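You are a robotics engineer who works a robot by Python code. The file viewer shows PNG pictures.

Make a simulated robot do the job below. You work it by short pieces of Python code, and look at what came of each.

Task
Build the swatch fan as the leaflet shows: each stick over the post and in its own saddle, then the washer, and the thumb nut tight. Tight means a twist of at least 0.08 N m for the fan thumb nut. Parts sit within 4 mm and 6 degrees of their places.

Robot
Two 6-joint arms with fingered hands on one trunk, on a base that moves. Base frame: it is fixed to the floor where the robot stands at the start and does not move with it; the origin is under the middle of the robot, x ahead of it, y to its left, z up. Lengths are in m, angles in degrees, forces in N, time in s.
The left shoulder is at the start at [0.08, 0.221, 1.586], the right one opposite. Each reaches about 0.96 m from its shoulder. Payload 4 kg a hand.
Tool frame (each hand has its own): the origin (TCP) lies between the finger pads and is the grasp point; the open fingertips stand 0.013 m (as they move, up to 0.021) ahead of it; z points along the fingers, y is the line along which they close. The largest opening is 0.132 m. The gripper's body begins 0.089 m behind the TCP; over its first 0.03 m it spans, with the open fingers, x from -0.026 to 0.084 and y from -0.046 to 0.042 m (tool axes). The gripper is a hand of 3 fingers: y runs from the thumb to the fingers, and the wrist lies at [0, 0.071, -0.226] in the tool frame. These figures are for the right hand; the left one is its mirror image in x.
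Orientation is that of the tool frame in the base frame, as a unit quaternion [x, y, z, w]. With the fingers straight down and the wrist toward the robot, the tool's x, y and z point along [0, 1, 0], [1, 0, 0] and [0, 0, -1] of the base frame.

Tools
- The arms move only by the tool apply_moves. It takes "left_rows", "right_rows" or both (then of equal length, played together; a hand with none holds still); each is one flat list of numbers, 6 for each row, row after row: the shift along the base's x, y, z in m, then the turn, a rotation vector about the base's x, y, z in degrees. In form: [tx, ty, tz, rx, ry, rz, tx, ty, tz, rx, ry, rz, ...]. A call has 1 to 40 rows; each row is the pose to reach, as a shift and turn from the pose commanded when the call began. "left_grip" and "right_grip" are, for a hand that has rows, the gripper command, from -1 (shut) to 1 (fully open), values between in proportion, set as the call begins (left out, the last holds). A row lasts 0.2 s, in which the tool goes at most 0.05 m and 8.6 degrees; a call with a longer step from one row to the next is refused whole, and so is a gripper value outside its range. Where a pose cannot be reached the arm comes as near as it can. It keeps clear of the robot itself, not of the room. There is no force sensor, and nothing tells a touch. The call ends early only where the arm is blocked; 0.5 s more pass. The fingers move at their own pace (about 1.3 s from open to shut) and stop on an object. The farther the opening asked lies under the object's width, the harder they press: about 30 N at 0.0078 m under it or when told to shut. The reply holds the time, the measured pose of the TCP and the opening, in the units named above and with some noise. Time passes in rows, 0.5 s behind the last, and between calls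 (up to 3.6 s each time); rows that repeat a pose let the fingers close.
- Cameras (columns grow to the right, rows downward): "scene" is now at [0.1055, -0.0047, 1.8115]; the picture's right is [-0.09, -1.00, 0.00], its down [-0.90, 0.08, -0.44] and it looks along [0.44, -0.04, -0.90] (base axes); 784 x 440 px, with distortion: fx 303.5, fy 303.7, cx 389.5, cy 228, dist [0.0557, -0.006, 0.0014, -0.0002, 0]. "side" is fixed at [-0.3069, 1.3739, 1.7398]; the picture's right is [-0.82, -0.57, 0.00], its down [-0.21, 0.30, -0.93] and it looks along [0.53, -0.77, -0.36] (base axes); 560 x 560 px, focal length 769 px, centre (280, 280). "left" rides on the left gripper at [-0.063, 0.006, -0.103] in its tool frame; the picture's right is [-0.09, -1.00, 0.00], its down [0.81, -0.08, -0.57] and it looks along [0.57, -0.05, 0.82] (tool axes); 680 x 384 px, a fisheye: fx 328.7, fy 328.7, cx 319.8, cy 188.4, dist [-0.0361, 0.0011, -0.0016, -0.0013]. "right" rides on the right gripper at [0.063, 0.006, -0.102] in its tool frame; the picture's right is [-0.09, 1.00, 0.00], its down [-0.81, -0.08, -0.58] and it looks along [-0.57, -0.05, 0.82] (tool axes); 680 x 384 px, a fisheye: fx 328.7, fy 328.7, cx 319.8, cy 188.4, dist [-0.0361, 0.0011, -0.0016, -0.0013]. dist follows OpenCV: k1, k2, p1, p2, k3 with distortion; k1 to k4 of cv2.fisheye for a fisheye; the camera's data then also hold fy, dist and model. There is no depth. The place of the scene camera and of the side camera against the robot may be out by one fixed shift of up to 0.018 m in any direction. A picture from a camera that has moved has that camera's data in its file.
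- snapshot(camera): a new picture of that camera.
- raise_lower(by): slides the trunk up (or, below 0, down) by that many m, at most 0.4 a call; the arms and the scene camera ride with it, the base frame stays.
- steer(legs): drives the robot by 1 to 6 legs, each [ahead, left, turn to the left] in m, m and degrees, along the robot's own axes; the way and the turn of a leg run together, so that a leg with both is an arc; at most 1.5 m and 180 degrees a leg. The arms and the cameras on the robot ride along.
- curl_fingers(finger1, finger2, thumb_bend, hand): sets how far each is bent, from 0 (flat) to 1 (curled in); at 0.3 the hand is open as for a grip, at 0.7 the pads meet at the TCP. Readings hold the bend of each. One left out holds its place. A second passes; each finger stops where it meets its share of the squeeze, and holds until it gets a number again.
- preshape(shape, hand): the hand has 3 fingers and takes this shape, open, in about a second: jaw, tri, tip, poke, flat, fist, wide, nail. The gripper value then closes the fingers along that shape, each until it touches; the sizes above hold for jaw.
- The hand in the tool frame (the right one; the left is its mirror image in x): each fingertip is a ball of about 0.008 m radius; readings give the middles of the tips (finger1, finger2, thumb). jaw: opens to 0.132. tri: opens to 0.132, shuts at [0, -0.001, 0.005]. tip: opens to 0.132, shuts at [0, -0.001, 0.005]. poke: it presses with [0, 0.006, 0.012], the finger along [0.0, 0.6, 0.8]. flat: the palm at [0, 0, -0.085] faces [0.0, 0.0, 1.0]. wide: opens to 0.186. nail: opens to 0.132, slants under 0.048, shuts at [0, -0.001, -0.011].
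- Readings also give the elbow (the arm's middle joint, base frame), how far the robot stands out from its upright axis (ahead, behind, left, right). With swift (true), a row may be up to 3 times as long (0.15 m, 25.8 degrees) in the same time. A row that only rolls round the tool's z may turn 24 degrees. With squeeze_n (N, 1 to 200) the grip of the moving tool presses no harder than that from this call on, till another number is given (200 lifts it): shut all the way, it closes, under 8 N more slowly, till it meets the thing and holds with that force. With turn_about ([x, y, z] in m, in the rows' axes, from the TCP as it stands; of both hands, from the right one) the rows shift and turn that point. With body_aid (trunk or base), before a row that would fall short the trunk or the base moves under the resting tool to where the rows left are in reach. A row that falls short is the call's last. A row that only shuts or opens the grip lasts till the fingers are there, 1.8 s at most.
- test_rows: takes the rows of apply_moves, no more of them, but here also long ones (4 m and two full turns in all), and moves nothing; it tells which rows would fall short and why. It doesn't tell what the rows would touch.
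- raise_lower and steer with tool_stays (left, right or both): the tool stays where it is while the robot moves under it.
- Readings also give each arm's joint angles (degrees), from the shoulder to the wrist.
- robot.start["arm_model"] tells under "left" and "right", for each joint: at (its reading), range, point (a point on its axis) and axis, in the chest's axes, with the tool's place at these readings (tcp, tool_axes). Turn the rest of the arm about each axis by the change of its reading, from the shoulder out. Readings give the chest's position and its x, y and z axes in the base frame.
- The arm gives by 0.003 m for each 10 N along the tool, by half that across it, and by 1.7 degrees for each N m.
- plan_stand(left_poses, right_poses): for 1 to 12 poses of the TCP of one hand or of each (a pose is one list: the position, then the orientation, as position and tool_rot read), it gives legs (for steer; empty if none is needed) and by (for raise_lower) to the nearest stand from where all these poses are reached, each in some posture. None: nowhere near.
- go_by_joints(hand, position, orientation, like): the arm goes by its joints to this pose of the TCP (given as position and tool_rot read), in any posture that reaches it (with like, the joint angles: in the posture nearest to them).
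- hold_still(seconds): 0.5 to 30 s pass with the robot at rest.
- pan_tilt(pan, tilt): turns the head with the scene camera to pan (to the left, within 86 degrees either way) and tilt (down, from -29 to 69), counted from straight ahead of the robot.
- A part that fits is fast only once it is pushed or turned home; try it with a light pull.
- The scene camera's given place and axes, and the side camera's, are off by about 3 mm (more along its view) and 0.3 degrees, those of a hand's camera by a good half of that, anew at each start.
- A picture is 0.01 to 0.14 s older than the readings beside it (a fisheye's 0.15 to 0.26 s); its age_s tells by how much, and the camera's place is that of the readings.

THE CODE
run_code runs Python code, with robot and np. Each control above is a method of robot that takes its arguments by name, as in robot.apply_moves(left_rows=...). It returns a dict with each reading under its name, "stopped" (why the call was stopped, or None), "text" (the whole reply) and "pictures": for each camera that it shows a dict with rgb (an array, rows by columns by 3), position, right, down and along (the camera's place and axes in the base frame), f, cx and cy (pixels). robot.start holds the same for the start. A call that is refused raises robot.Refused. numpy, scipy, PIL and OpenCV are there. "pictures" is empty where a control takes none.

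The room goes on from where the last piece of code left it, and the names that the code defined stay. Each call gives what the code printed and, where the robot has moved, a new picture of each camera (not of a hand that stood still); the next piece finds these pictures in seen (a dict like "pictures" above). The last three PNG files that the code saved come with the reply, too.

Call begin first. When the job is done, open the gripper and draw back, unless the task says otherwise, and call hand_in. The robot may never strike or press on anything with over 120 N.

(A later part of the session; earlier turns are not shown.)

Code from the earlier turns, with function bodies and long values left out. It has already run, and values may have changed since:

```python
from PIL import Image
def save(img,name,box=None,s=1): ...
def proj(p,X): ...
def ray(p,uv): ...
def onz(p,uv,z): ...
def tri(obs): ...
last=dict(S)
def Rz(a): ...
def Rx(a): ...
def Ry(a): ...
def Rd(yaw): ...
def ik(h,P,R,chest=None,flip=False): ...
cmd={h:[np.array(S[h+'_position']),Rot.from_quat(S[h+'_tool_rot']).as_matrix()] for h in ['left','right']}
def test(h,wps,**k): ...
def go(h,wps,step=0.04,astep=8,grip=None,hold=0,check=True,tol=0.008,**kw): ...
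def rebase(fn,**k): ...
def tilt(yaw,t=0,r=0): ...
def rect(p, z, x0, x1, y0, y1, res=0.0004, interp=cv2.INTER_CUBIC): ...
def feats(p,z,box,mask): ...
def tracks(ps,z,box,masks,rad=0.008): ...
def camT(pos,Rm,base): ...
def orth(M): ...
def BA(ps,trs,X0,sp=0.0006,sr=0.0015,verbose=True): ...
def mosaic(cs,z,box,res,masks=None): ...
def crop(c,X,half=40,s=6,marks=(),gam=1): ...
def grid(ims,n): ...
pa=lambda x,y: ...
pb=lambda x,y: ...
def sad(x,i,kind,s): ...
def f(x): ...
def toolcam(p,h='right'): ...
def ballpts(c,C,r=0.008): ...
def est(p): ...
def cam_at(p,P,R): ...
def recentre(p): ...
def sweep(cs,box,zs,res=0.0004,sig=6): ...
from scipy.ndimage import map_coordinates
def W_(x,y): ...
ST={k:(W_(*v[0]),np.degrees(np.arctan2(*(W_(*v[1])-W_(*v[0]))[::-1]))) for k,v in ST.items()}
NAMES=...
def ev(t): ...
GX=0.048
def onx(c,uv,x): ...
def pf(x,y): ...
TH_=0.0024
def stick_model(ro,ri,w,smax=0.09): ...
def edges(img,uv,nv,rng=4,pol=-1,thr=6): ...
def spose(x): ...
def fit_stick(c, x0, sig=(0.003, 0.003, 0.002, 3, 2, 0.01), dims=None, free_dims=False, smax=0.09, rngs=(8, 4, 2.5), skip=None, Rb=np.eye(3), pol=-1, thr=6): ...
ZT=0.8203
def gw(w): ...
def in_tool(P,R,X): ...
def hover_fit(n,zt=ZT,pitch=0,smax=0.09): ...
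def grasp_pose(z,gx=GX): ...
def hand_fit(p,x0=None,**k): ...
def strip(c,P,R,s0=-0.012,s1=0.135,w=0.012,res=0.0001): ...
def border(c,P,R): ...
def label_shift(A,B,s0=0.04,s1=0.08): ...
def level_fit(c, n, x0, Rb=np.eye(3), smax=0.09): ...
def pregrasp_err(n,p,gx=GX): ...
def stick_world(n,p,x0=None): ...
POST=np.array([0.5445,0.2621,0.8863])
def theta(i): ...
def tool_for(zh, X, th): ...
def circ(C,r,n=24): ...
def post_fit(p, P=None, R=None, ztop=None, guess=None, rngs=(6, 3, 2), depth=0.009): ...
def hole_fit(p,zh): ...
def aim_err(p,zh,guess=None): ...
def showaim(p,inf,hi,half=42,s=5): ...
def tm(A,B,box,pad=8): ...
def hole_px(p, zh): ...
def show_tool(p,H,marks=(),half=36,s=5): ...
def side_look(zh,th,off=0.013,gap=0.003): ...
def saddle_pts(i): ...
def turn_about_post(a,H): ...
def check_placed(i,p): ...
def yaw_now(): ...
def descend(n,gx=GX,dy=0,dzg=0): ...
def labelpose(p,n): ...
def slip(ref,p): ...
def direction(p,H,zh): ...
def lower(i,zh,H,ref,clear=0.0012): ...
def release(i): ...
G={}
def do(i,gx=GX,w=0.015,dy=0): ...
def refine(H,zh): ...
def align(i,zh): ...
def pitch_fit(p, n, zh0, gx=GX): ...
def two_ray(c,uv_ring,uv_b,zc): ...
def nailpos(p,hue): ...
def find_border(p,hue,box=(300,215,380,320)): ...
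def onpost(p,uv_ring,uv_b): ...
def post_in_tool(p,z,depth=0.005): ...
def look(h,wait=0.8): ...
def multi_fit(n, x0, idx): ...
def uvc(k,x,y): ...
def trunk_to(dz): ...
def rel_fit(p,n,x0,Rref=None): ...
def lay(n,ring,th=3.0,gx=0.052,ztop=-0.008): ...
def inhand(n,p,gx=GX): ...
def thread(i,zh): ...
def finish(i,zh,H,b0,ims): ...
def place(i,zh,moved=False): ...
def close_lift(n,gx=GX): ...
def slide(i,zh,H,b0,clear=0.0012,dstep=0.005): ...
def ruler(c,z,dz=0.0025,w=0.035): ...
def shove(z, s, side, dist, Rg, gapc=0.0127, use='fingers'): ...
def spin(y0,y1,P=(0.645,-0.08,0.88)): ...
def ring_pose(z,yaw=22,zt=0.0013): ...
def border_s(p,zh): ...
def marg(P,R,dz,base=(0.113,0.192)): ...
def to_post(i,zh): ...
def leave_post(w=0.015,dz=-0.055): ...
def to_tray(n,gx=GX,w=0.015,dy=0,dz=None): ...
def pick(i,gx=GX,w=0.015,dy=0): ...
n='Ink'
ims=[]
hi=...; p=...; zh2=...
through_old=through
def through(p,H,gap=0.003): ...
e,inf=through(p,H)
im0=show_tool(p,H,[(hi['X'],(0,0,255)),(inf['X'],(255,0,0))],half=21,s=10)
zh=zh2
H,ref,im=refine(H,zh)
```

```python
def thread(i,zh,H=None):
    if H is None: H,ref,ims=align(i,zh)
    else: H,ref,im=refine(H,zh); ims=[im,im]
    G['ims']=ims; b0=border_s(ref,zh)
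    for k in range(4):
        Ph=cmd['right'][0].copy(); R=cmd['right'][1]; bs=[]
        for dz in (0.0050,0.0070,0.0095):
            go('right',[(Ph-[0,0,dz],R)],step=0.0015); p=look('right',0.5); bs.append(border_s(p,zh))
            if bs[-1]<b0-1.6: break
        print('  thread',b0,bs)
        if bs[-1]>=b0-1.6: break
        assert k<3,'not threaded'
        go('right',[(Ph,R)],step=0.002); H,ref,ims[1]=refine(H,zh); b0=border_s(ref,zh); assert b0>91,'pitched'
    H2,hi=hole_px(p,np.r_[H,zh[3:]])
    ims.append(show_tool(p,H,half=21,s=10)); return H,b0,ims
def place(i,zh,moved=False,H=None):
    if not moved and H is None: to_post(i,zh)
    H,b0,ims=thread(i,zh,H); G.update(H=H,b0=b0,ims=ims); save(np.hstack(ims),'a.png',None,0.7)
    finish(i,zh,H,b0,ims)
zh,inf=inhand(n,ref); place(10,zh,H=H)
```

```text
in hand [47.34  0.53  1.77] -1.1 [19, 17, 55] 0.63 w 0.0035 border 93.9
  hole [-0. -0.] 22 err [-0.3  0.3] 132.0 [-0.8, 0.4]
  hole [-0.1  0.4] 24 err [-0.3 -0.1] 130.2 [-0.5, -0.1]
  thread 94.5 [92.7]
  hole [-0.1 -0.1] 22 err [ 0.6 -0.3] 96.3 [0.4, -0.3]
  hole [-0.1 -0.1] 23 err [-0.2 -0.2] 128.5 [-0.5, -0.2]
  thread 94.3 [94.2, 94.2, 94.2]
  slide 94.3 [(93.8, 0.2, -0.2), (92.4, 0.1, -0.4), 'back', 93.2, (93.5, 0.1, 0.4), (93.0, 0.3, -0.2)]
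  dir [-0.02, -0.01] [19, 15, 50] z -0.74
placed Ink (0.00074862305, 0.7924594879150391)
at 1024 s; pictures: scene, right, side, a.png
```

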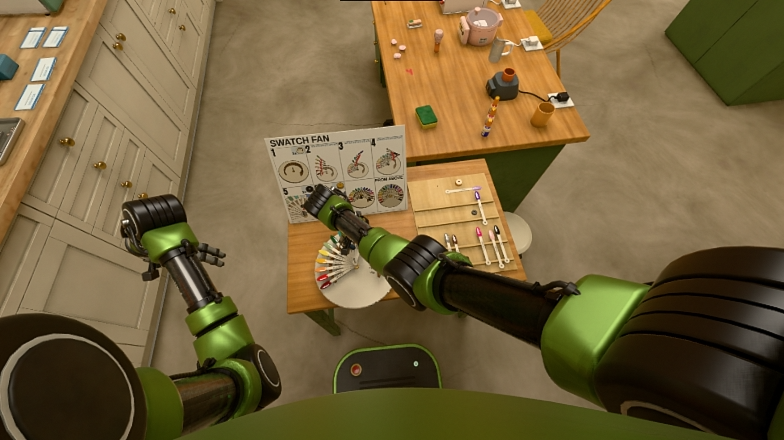

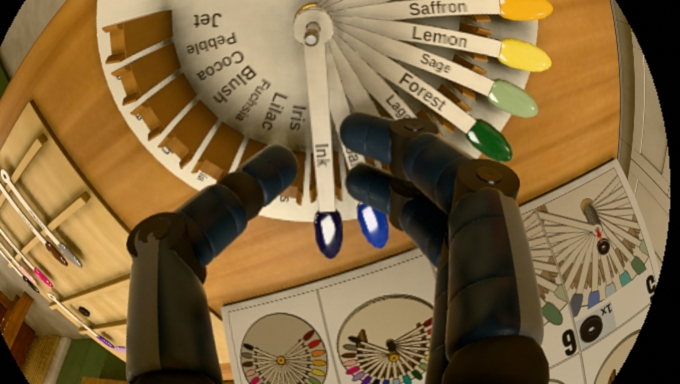

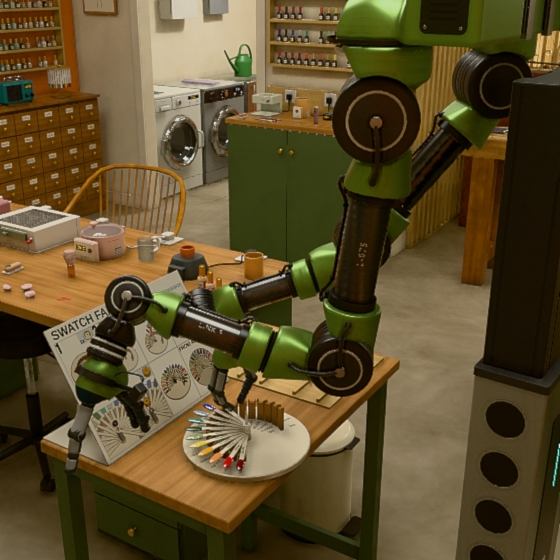

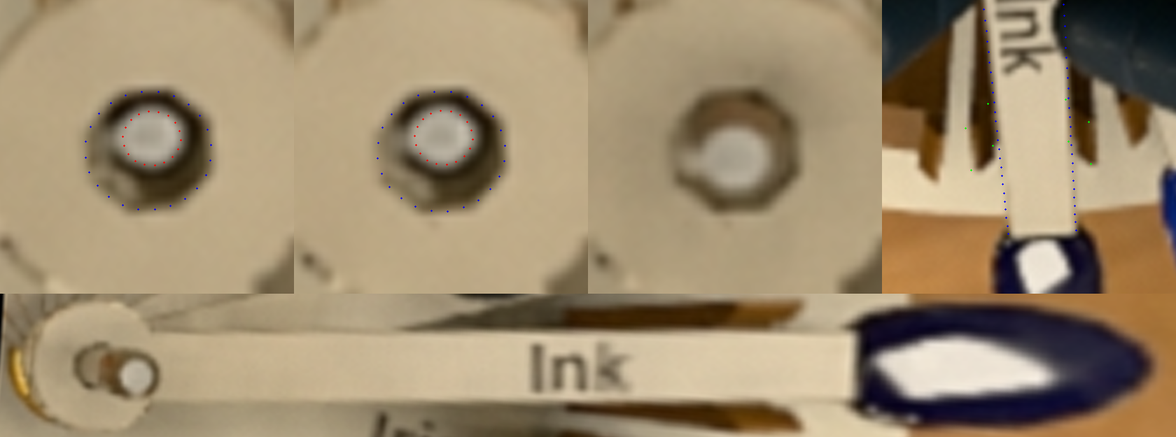

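```python
n='Iris'; to_tray(n,0.048,0.014,0,dz=-0.10)
p=look('right'); z=stick_world(n,p); ST[n]=(z[:2],z[3]); save(p['rgb'],'a.png',(170,0,520,384),2.6)
```

```text
trunk -0.1 [-1.9 -2.1  0.6]
Iris world [ 663.4076 -192.447   821.1469] [1.3 0. ] [35, 24, 106] 0.26 0.86
at 1034 s; pictures: scene, right, left, side, a.png
```

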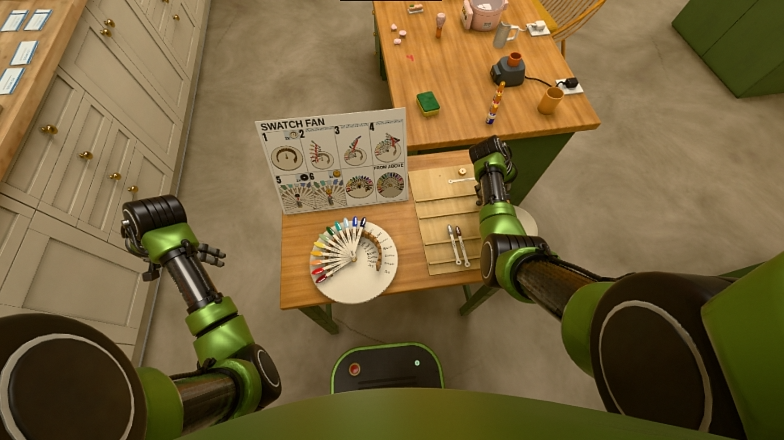

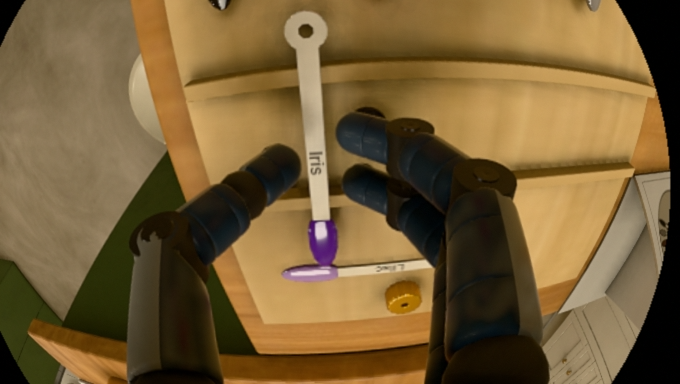

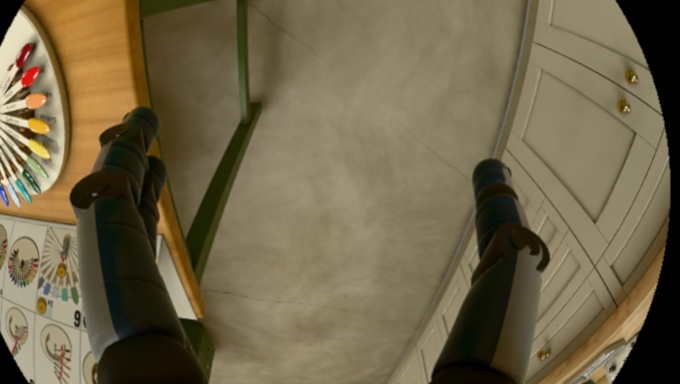

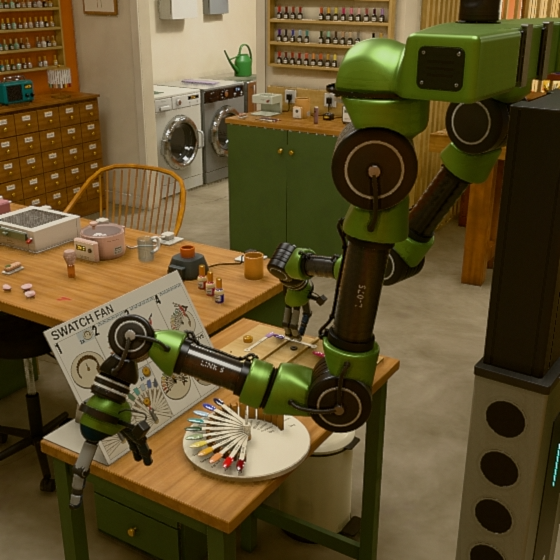

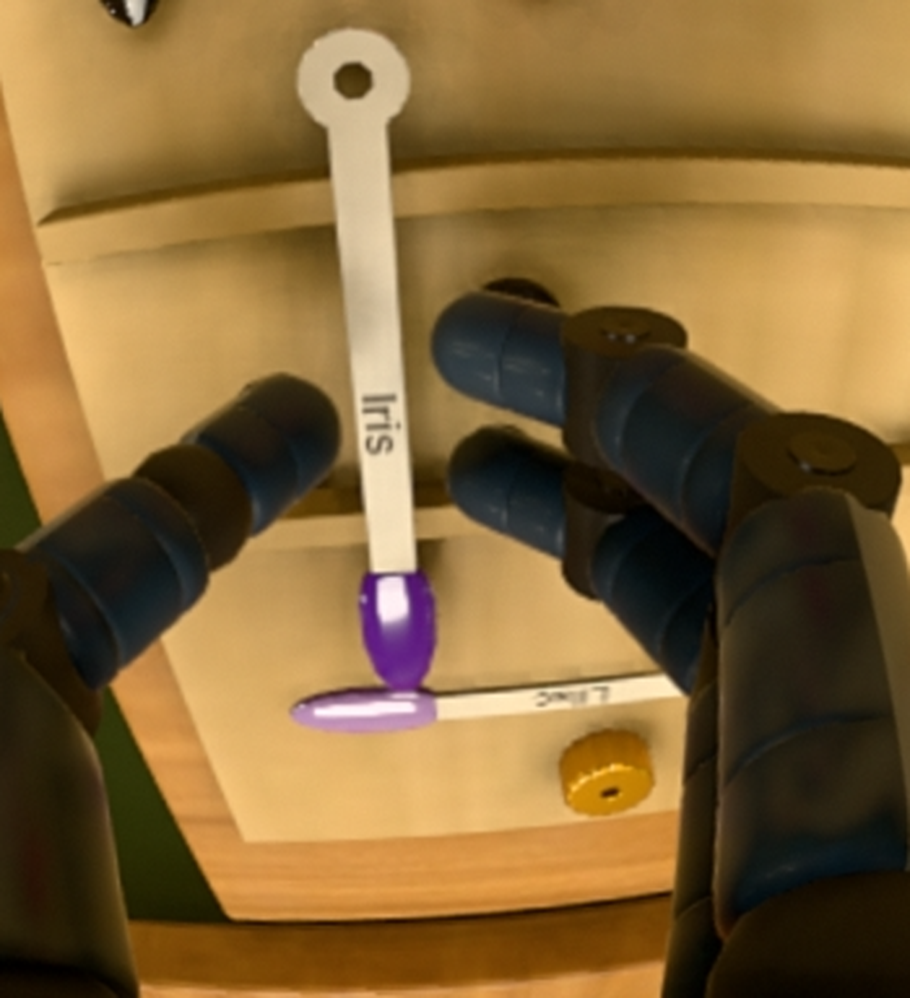

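```python
c=cam_at(p,*est(p)); W=onz(c,(369.5,107.3),0.8083)[0]; print(W+[0.0095,0,0])
gx=float(np.clip(W[0]+0.0095-z[0],0.045,0.051)); print(gx)
p=descend(n,gx,-0.001); G['pre']=p; zh,inf=inhand(n,p,gx); b=border_s(p,zh)
save(p['rgb'],'a.png',(230,60,450,300),3.5)
assert 0.0004<zh[2]<0.0017 and abs(b-94.2)<1.3,'check the height'
zh,pl=close_lift(n,gx); G['zh']=zh
```

```text
[ 0.7113 -0.1655  0.8083]
0.04793355146543399
Iris world [ 663.3977 -192.4401  821.1625] [1.31 0.  ] [35, 23, 104] 0.27 0.86
Iris world [ 663.224  -192.1379  820.5056] [1.36 0.  ] [28, 21, 101] 0.35 0.85
  corr [-0.36 -0.1  -0.51]
Iris world [ 663.2163 -191.6116  820.7068] [1.41 0.  ] [34, 23, 103] 0.33 0.84
  corr [ 0.75 -0.32  0.17]
Iris world [ 664.4758 -191.8466  819.9304] [1.38 0.  ] [33, 23, 104] 0.34 0.85
  corr [-0.51  0.53 -0.03]
in hand [48.39  1.17  1.26] -0.15 [33, 23, 104] 0.85 w 0.0145 border 93.6
in hand [48.52  0.64  0.46] -0.87 [29, 22, 88] 0.75 w 0.0059 border 94.0
at 1044 s; pictures: scene, right, side, a.png
```

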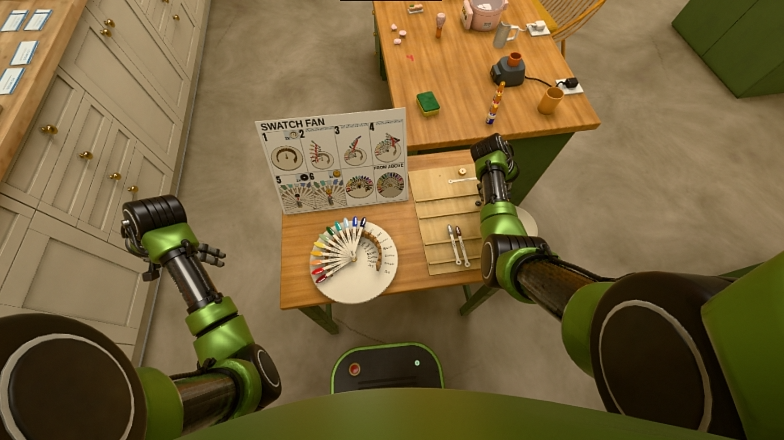

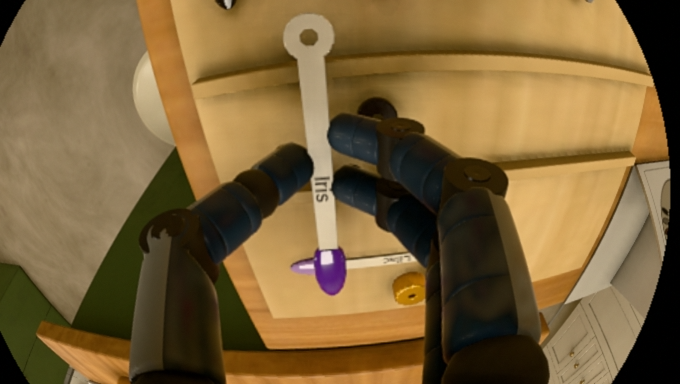

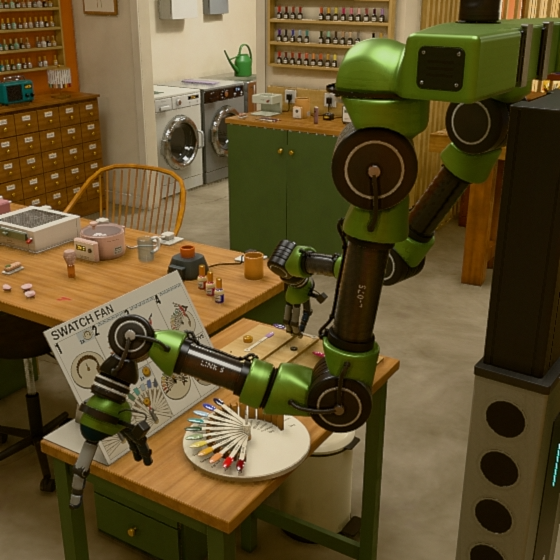

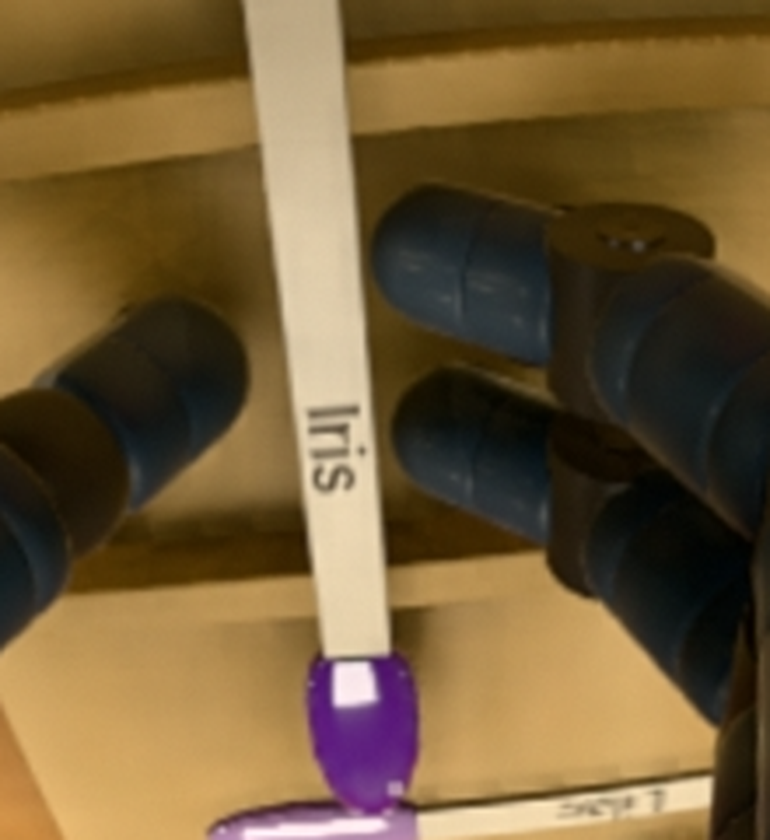

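```python
place(11,zh)
```

```text
trunk -0.025 [-1.1  1.3  1.5]
post [544.63 260.98] 31 / 31 hole [48.28 -0.32] 24 2.93 z err -0.09
  hole [-0.1 -0.2] 20 err [-0.5  0.8] 157.6 [-0.8, 0.5]
  hole [-0.3 -0.3] 19 err [-0.1  0.6] 160.1 [-0.4, 0.4]
  hole [-0.1 -0.1] 19 err [-0.1  0.6] 154.4 [-0.4, 0.4]
  hole [0.1 0.1] 21 err [0.6 0.1] 159.0 [0.5, 0.1]
  hole [0.1 0.1] 21 err [0.6 0.2] 148.6 [0.5, 0.1]
  hole [0.1 0.5] 14 err [ 0.1 -1.2] 163.5 [-0.1, -1.3]
  hole [ 0.  -0.4] 22 err [-0.5  0. ] 177.3 [-0.9, -0.1]
  thread 93.1 [93.1, 93.1, 96.7]
  slide 93.1 [(105.2, -0.7, -0.2), (110.1, -0.2, 0.0), (108.3, -0.3, -0.2), 'back', 109.0, (109.6, 0.0, -0.0)]
Traceback (most recent call last):
  File "code137", line 1, in <module>
    place(11,zh)
    ~~~~~^^^^^^^
  File "code134", line 19, in place
    finish(i,zh,H,b0,ims)
    ~~~~~~^^^^^^^^^^^^^^^
  File "code91", line 24, in finish
    p,im=slide(i,zh,H,b0); p,st_=release(i)
         ~~~~~^^^^^^^^^^^
  File "code93", line 21, in slide
    assert k<4,ds
           ^^^
AssertionError: [1.04, -1.48, -1.16, 1.46, -1.55]
at 1080 s; pictures: scene, right, left, side, a.png
```

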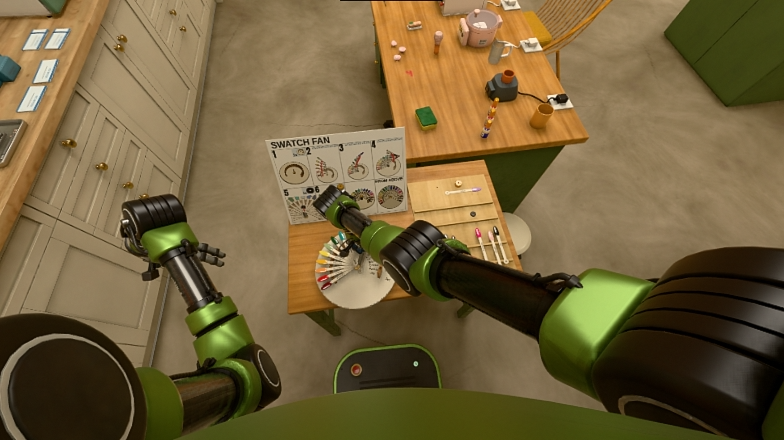

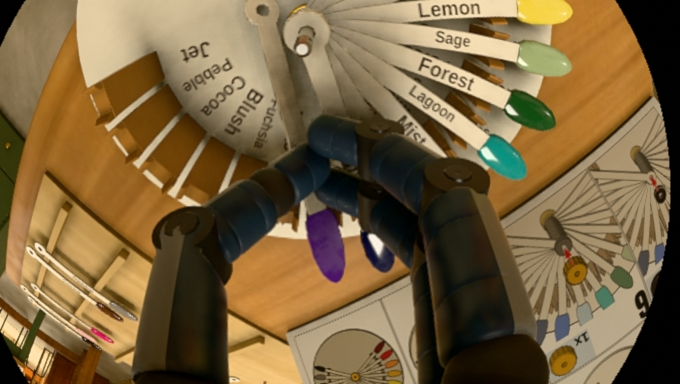

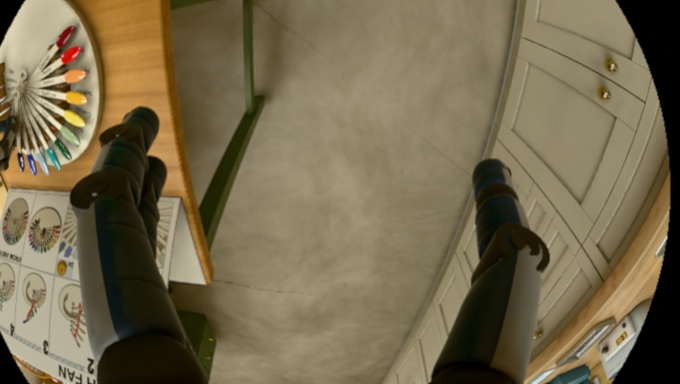

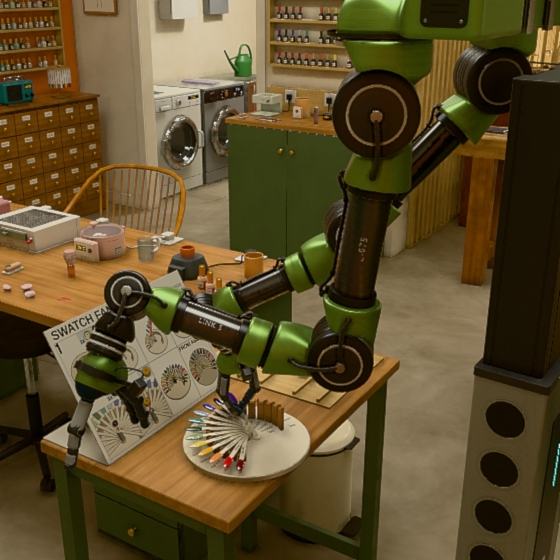

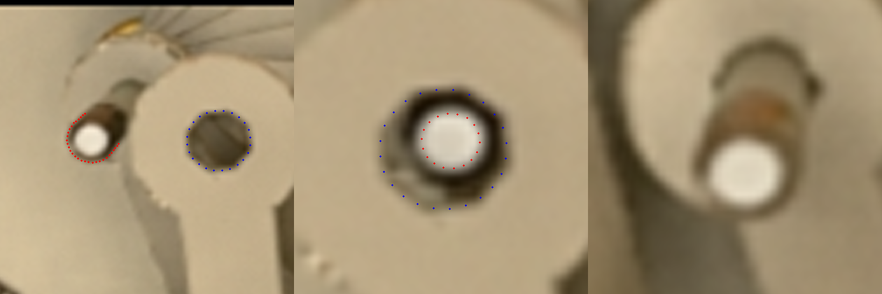

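```python
P,R=cmd['right']; go('right',[(P+[0,0,0.025],R)],step=0.008); go('right',[tuple(cmd['right'])],grip=gw(0.05),hold=5)
p=look('right'); save(p['rgb'],'a.png',(170,0,480,300),3.2); print(est(p)[0])
```

```text
[0.5848 0.2358 0.8919]
at 1084 s; pictures: scene, right, side, a.png
```

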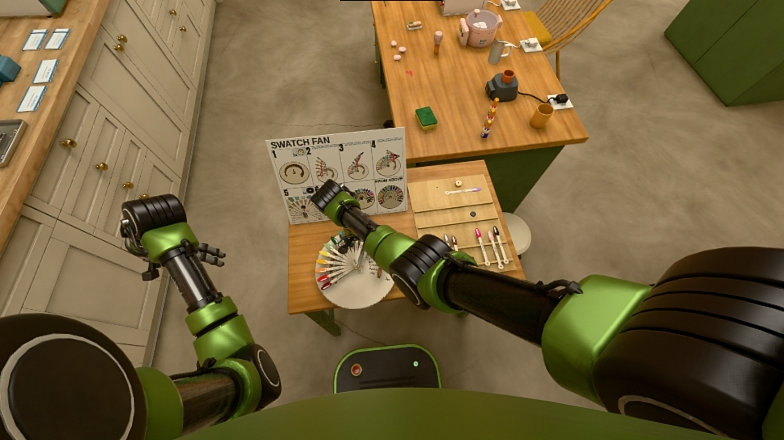

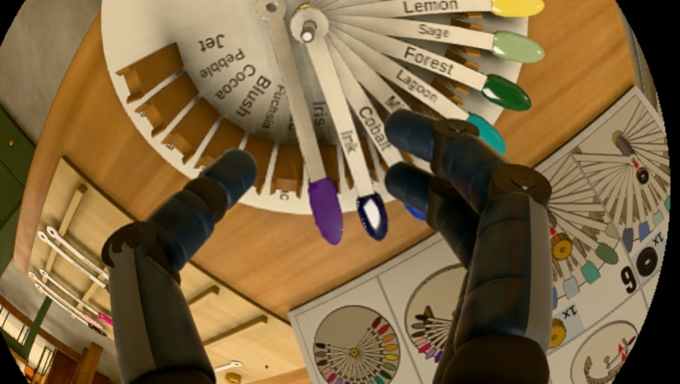

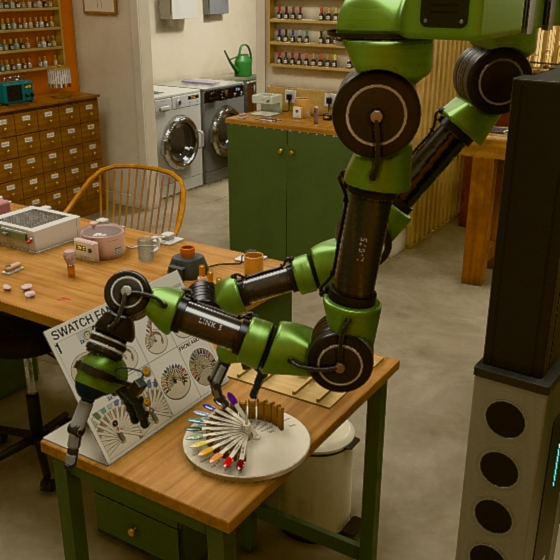

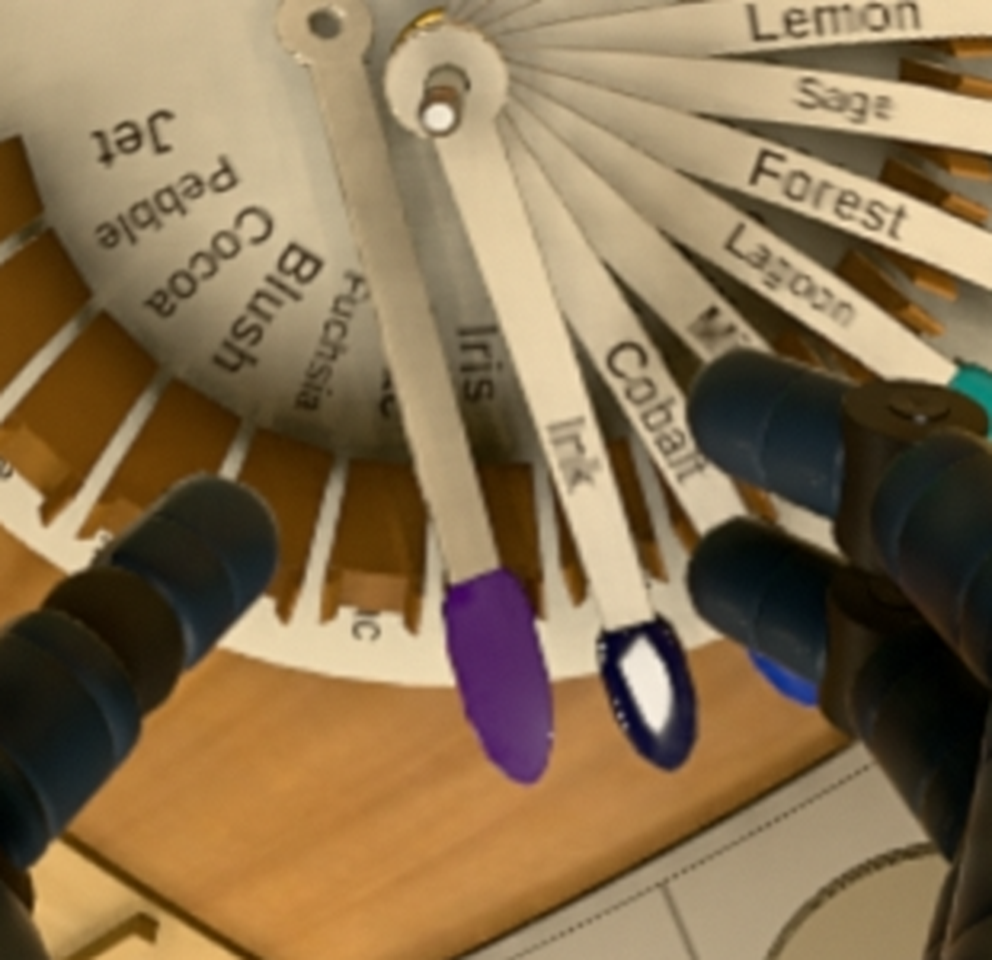

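```python
V=[]; P0,R0=cmd['right']; print(yaw_now())
def view():
    p=look('right'); P,R=est(p); xy,inf=post_fit(p,P,R,depth=0.005); print('post',(xy*1000).round(1),inf['n'],P); c=cam_at(p,P,R); c['p']=p; V.append(c); return p
p=view()
go('right',[(P0+[-0.025,-0.045,0.005],R0)],step=0.02); p=view()
go('right',[(P0+[0.03,-0.045,0.005],R0)],step=0.02); p=view()
for k,c in enumerate(V): save(c['rgb'],'abc'[k]+'.png',(200,0,500,280),3.5)
```

```text
57.633676529681075
post [544.1 261.6] 27 [0.5848 0.2358 0.8919]
Traceback (most recent call last):
  File "code139", line 5, in <module>
    go('right',[(P0+[-0.025,-0.045,0.005],R0)],step=0.02); p=view()
    ~~^^^^^^^^^^^^^^^^^^^^^^^^^^^^^^^^^^^^^^^^^^^^^^^^^^^
  File "code20", line 9, in go
    if 'every row is in reach' not in t: raise Short(t)
                                         ^^^^^^^^^^^^^^
Short: right hand would fall short: row 3 (row 3: joint 5 at its end (1 is at the shoulder); short by 0.014 m and 0.0 degrees; no clear posture reaches the last pose from here; it does with the base 0.0 m ahead and 0.2 to the left; it does with the tool turned by [15.0, 3.0, 0.0] degrees about the base axes; with body_aid the robot looks for a place from which the rows are in reach)
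right fingertips at the last pose, as now bent (base frame): [[0.568, 0.226, 0.893], [0.588, 0.213, 0.893], [0.542, 0.163, 0.894]]
at 1085 s; pictures: scene, side
```

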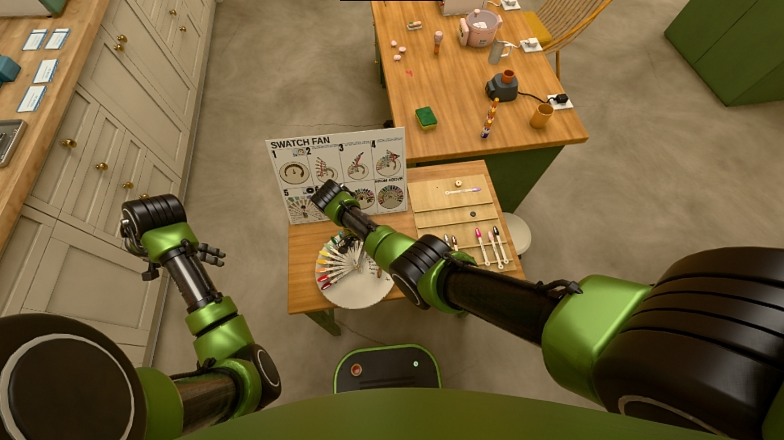

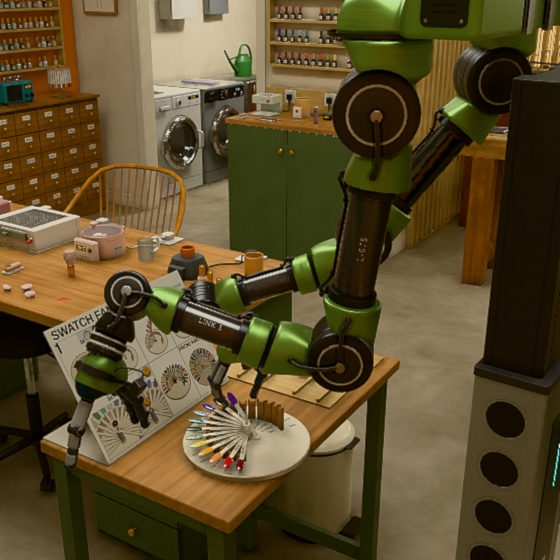

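```python
def Rtilt(th,beta,pitch=0): return Rz(th)@Ry(pitch)@Rx(beta)@Rd(90)
print(np.round(Rtilt(-28,50),2))
go('right',[([0.60,0.215,0.905],Rtilt(-30,12)),([0.615,0.195,0.915],Rtilt(-28,30))],step=0.02,astep=5); p=view()
go('right',[([0.625,0.175,0.915],Rtilt(-28,50))],step=0.02,astep=5); p=view()
for k,c in enumerate(V): save(c['rgb'],'abc'[k]+'.png',None,1.7)
```

```text
[[-0.73 -0.58  0.36]
 [-0.23  0.7   0.68]
 [-0.65  0.41 -0.64]]
post [541.5 260.6] 14 [0.6141 0.1939 0.9152]
post [544.5 263.5] 18 [0.6256 0.174  0.9144]
at 1092 s; pictures: scene, right, side, a.png, b.png, c.png
```

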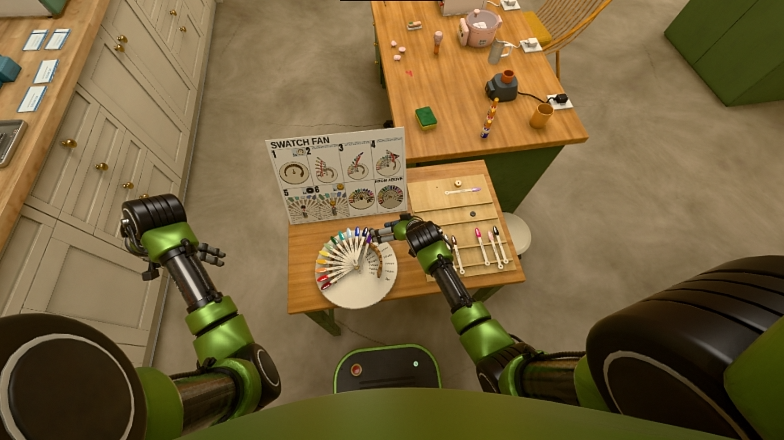

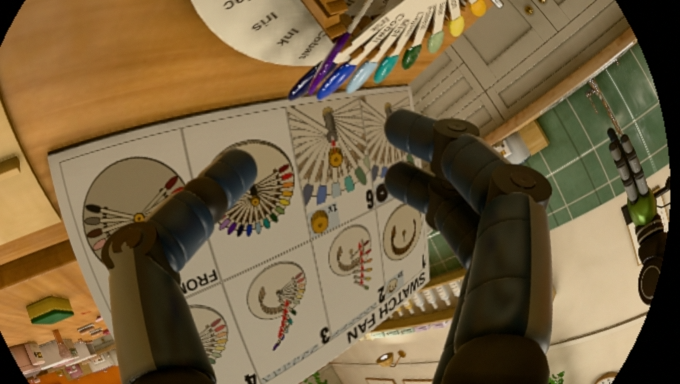

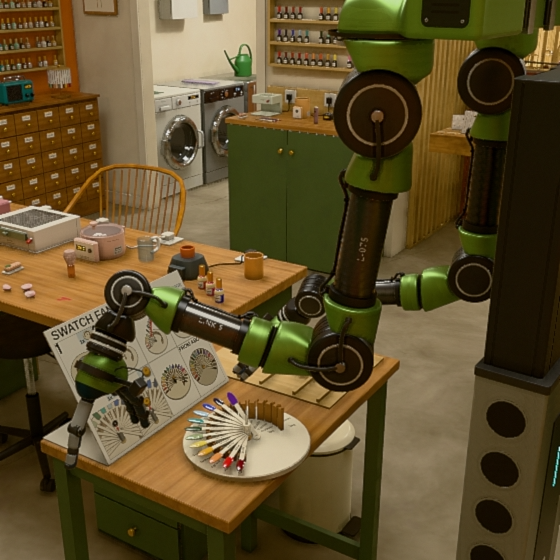

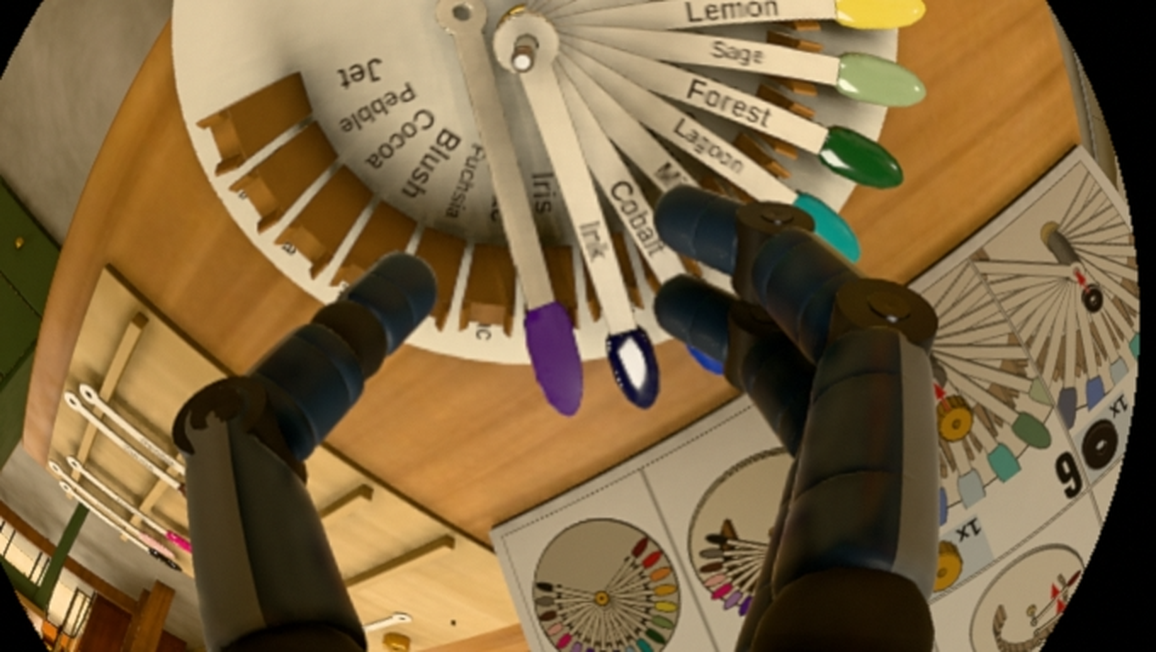

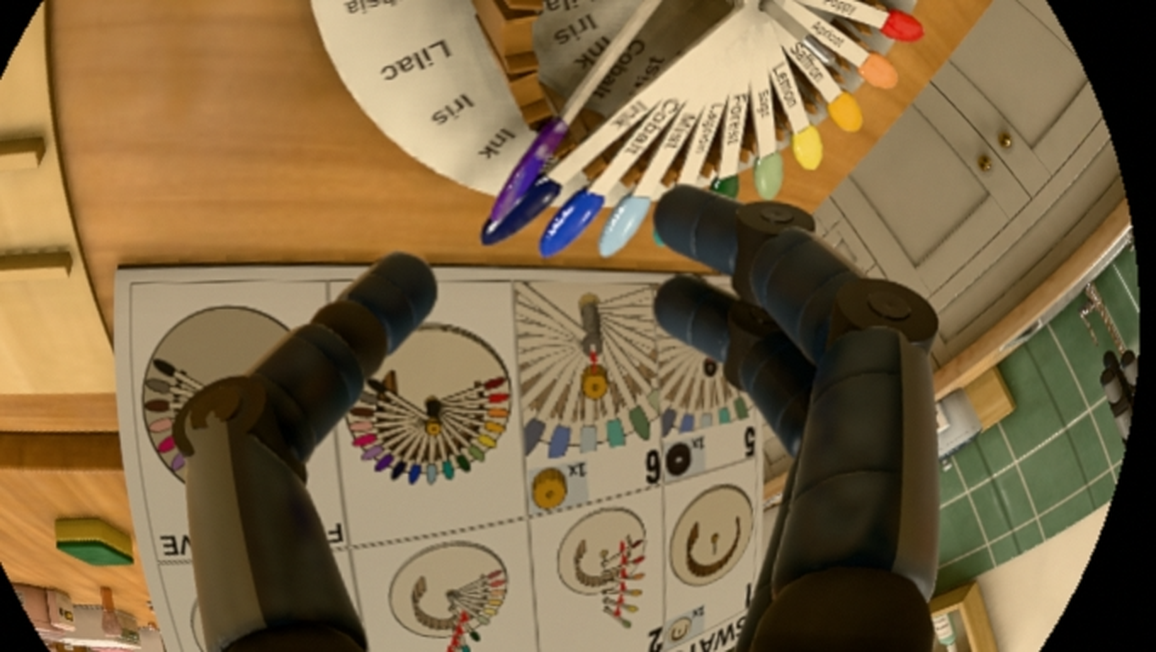

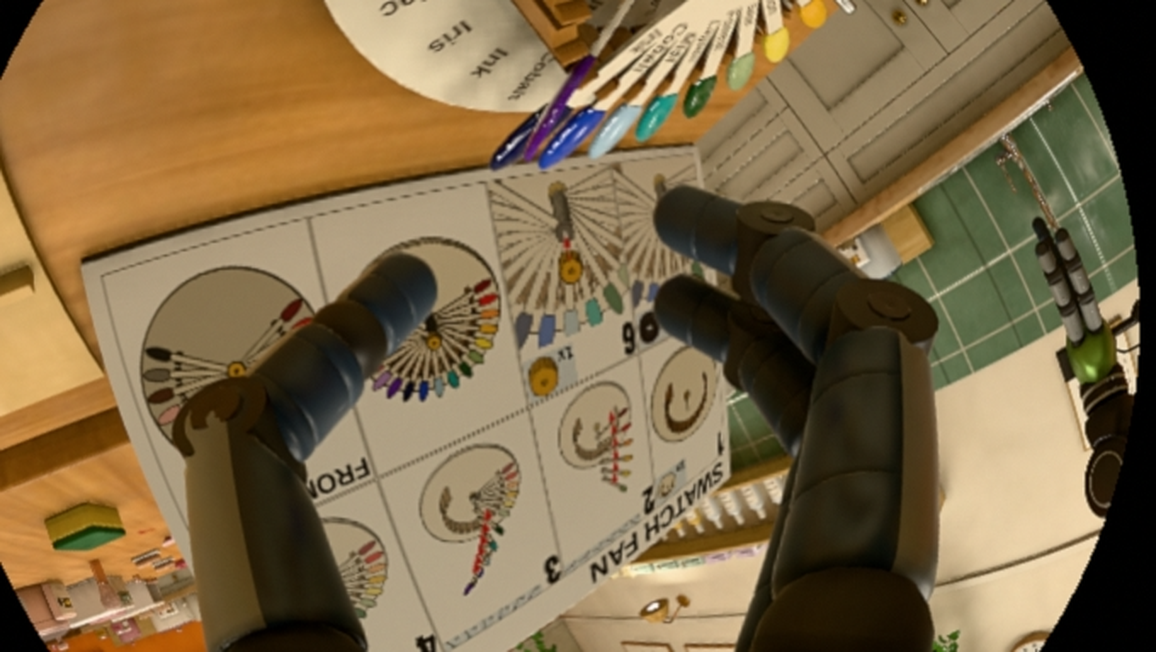

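```python
boxes=[(290,160,370,260),(270,55,350,155),(285,10,365,110)]
ims=[np.array(Image.fromarray(c['rgb'][b[1]:b[3],b[0]:b[2]]).resize((480,600),Image.BICUBIC)) for c,b in zip(V,boxes)]
save(np.hstack(ims),'a.png')
```

```text
at 1092 s; pictures: a.png
```

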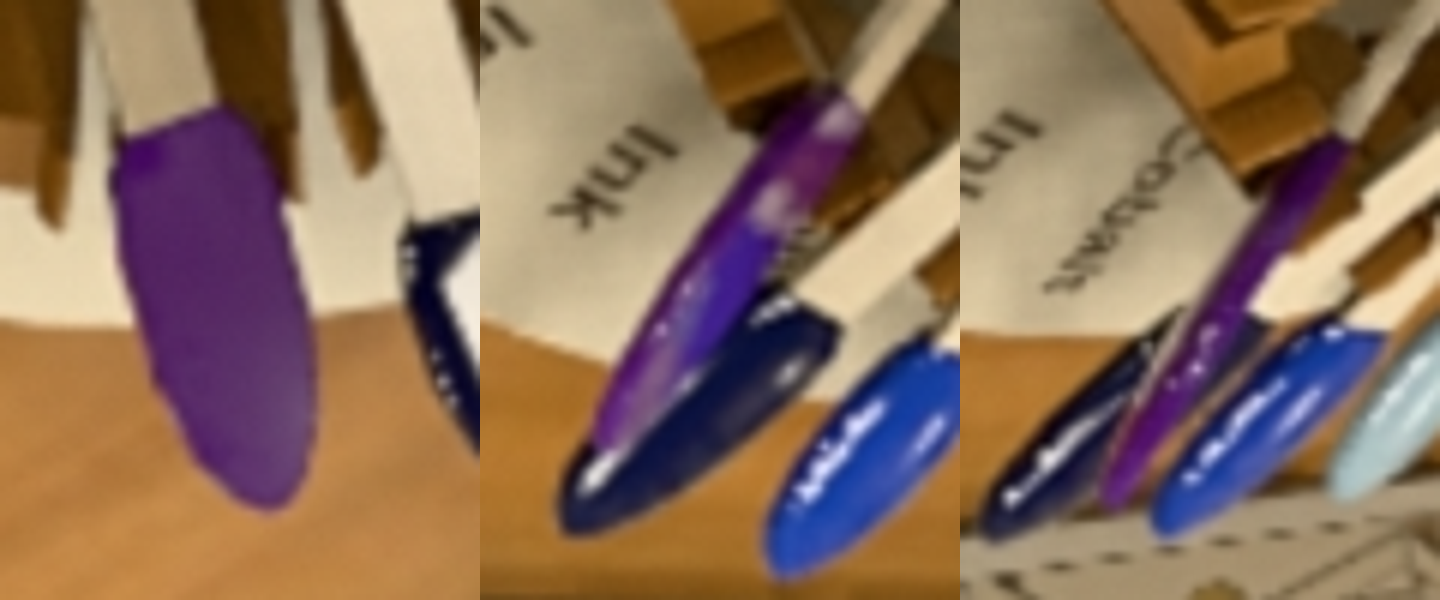

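```python
def px(k,u,v): return np.array([boxes[k][0]+u/6-0.5,boxes[k][1]+v/6-0.5])
TIP,r=tri([(V[0],px(0,272,513)),(V[1],px(1,118,455)),(V[2],px(2,155,508))]); print(TIP,r)
BAS,r=tri([(V[0],px(0,168,122)),(V[1],px(1,372,102)),(V[2],px(2,388,141))]); print(BAS,r)
RNG=onz(V[0],(462/1.7-0.5,12/1.7-0.5),0.8237)[0]; print(RNG)
for a_,b_ in ((RNG,BAS),(RNG,TIP),(BAS,TIP)):
    d=b_-a_; print(np.linalg.norm(d),np.degrees(np.arctan2(d[1],d[0])),np.degrees(np.arcsin(d[2]/np.linalg.norm(d))))
for X in (RNG,BAS,TIP): d=X-POST; print('r',np.linalg.norm(d[:2]),np.degrees(np.arctan2(d[1],d[0])))
print(theta(11))
# thumb outline in the plane x=0 of the tool frame (opening 0.05)
tc=toolcam(p)
def onx(uv,x=0):
    d=ray(tc,np.array(uv)/1.7)[0]; return (tc['position']+d*(x-tc['position'][0])/d[0])*1000
print(p['tips'])
for nm,uv,x in [('tip',(405,287),0),('knuckle1 outer',(312,318),0),('knuckle1',(345,338),0),('knuckle2 disc',(225,405),0.011),('knuckle2 outer',(175,430),0),('prox outer',(190,520),0),('prox outer',(210,650),0),('f knuckle1',(775,215),0.021),('f knuckle2',(885,300),0.022)]:
    print(nm,onx(uv,x).round(1))
```

```text
[0.6385 0.2038 0.872 ] [array([-0.1, -0.1]), array([ 0.2, -0.1]), array([-0.2,  0.3])]
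[0.6064 0.2172 0.8585] [array([ 0. , -0.3]), array([-0.4, -0.1]), array([0.3, 0.3])]
[0.5253 0.2504 0.8237]
0.09430231151461517 -22.274053513711795 21.681191131204717
0.13159510569404234 -22.356615656819883 21.531576545815668
0.03729422730064142 -22.564629540162965 21.15307772202629
r 0.022506366674523225 -148.6648223586773
r 0.07645562079934855 -35.981596619297804
r 0.11058256394224596 -31.796324141130302
-33.14
[[ 0.0117  0.0328  0.0047]
 [-0.0121  0.033   0.0053]
 [ 0.0003 -0.0344  0.0039]]
tip [  0.  -33.2   3.3]
knuckle1 outer [  0.  -54.6  -6.5]
knuckle1 [  0.  -43.  -15.6]
knuckle2 disc [ 11.  -53.3 -48. ]
knuckle2 outer [  0.  -75.9 -43.3]
prox outer [  0.  -60.1 -64.9]
prox outer [  0.  -46.7 -87.4]
f knuckle1 [ 21.   45.  -16.9]
f knuckle2 [ 22.   51.4 -48.3]
at 1092 s; pictures: none, as the robot has not moved
```

```python
thI,piI=-22.4,-21.6
RS=Rz(thI)@Ry(piI); print(RS[:,0],(TIP-RNG)/np.linalg.norm(TIP-RNG))
Rg=RS@Rx(65)@Rd(90); NP=BAS+RS@[0.019,0,-0.0015]; Pg=NP-Rg@[0,-0.0005,0.0045]; print(Pg)
for dz in (-0.025,-0.06,-0.1,-0.15): print(dz,ik('right',Pg,Rg,np.array([0.113,0.192,1.585+dz])))
Ppre=Pg-RS[:,1]*0.028
t=test('right',[(Ppre+[0,0,0.02],Rg),(Ppre,Rg),(Pg,Rg)]); print(t)
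```

```text
[ 0.8596 -0.3543  0.3681] [ 0.8603 -0.3538  0.367 ]
[0.6206 0.207  0.866 ]
-0.025 (array([ -21.105 ,   -3.0835,    0.    ,   59.653 , -147.6143,  -11.865 ,   51.8265]), 16.385721210433047)
-0.06 (array([ -21.1022,   -6.9849,    0.    ,   70.8406, -113.6329,   -6.8992,   17.4394]), 50.36714197124243)
-0.1 (array([-21.0989, -10.2196,   0.    ,  81.4782, -53.9725,  -7.8242, -42.6317]), 55.78044682093352)
-0.15 (array([-21.0949, -12.9854,   0.    ,  92.8264, -25.8702, -14.6162, -71.2125]), 53.01457721550318)
right hand would fall short: row 4, 5, 6 (row 4: the arm can't take that pose from this posture; short by 0.006 m and 5.0 degrees; another posture of the arm reaches the last pose; with body_aid the robot looks for a place from which the rows are in reach)
right fingertips at the last pose, as now bent (base frame): [[0.593, 0.226, 0.858], [0.601, 0.232, 0.88], [0.65, 0.19, 0.86]]
{'stopped': None, 'text': "right hand would fall short: row 4, 5, 6 (row 4: the arm can't take that pose from this posture; short by 0.006 m and 5.0 degrees; another posture of the arm reaches the last pose; with body_aid the robot looks for a place from which the rows are in reach)\nright fingertips at the last pose, as now bent (base frame): [[0.593, 0.226, 0.858], [0.601, 0.232, 0.88], [0.65, 0.19, 0.86]]", 'right hand would fall short': "row 4, 5, 6 (row 4: the arm can't take that pose from this posture; short by 0.006 m and 5.0 degrees; another posture of the arm reaches the last pose; with body_aid the robot looks for a place from which the rows are in reach)", 'right fingertips at the last pose, as now bent (base frame)': [[0.593, 0.226, 0.858], [0.601, 0.232, 0.88], [0.65, 0.19, 0.86]], 'pictures': {}}
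at 1092 s; pictures: scene, side
```

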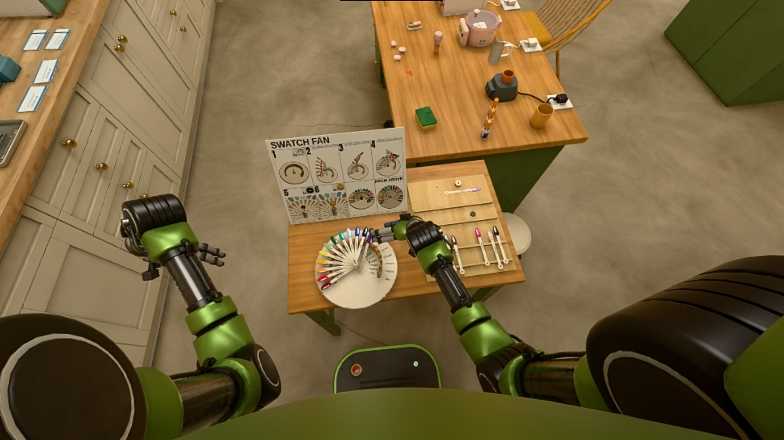

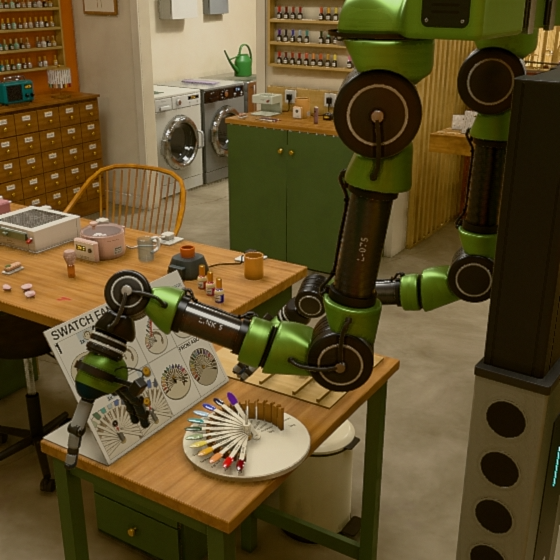

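```python
trunk_to(-0.18)
Rg=RS@Rx(63)@Rd(90); Pg=NP-Rg@[0,-0.0005,0.0045]; Ppre=Pg-RS[:,1]*0.028
print(ik('right',Pg,Rg,np.array([0.113,0.192,1.585-0.18])), last['right_joint angles'])
t=test('right',[(Ppre+[0,0,0.02],Rg),(Ppre,Rg),(Pg,Rg)])
```

```text
trunk -0.18 [ 0.2 -1.7  0.9]
(array([-22.1205, -14.0281,   0.    ,  99.9056, -23.0695, -22.0833, -75.3277]), 47.09437475748392) [-17.7, -7.7, 0.0, 114.3, -8.5, -66.6, -86.0]
every row is in reach
right fingertips at the last pose, as now bent (base frame): [[0.593, 0.228, 0.857], [0.601, 0.235, 0.878], [0.65, 0.191, 0.859]]
at 1097 s; pictures: scene, left, side
```

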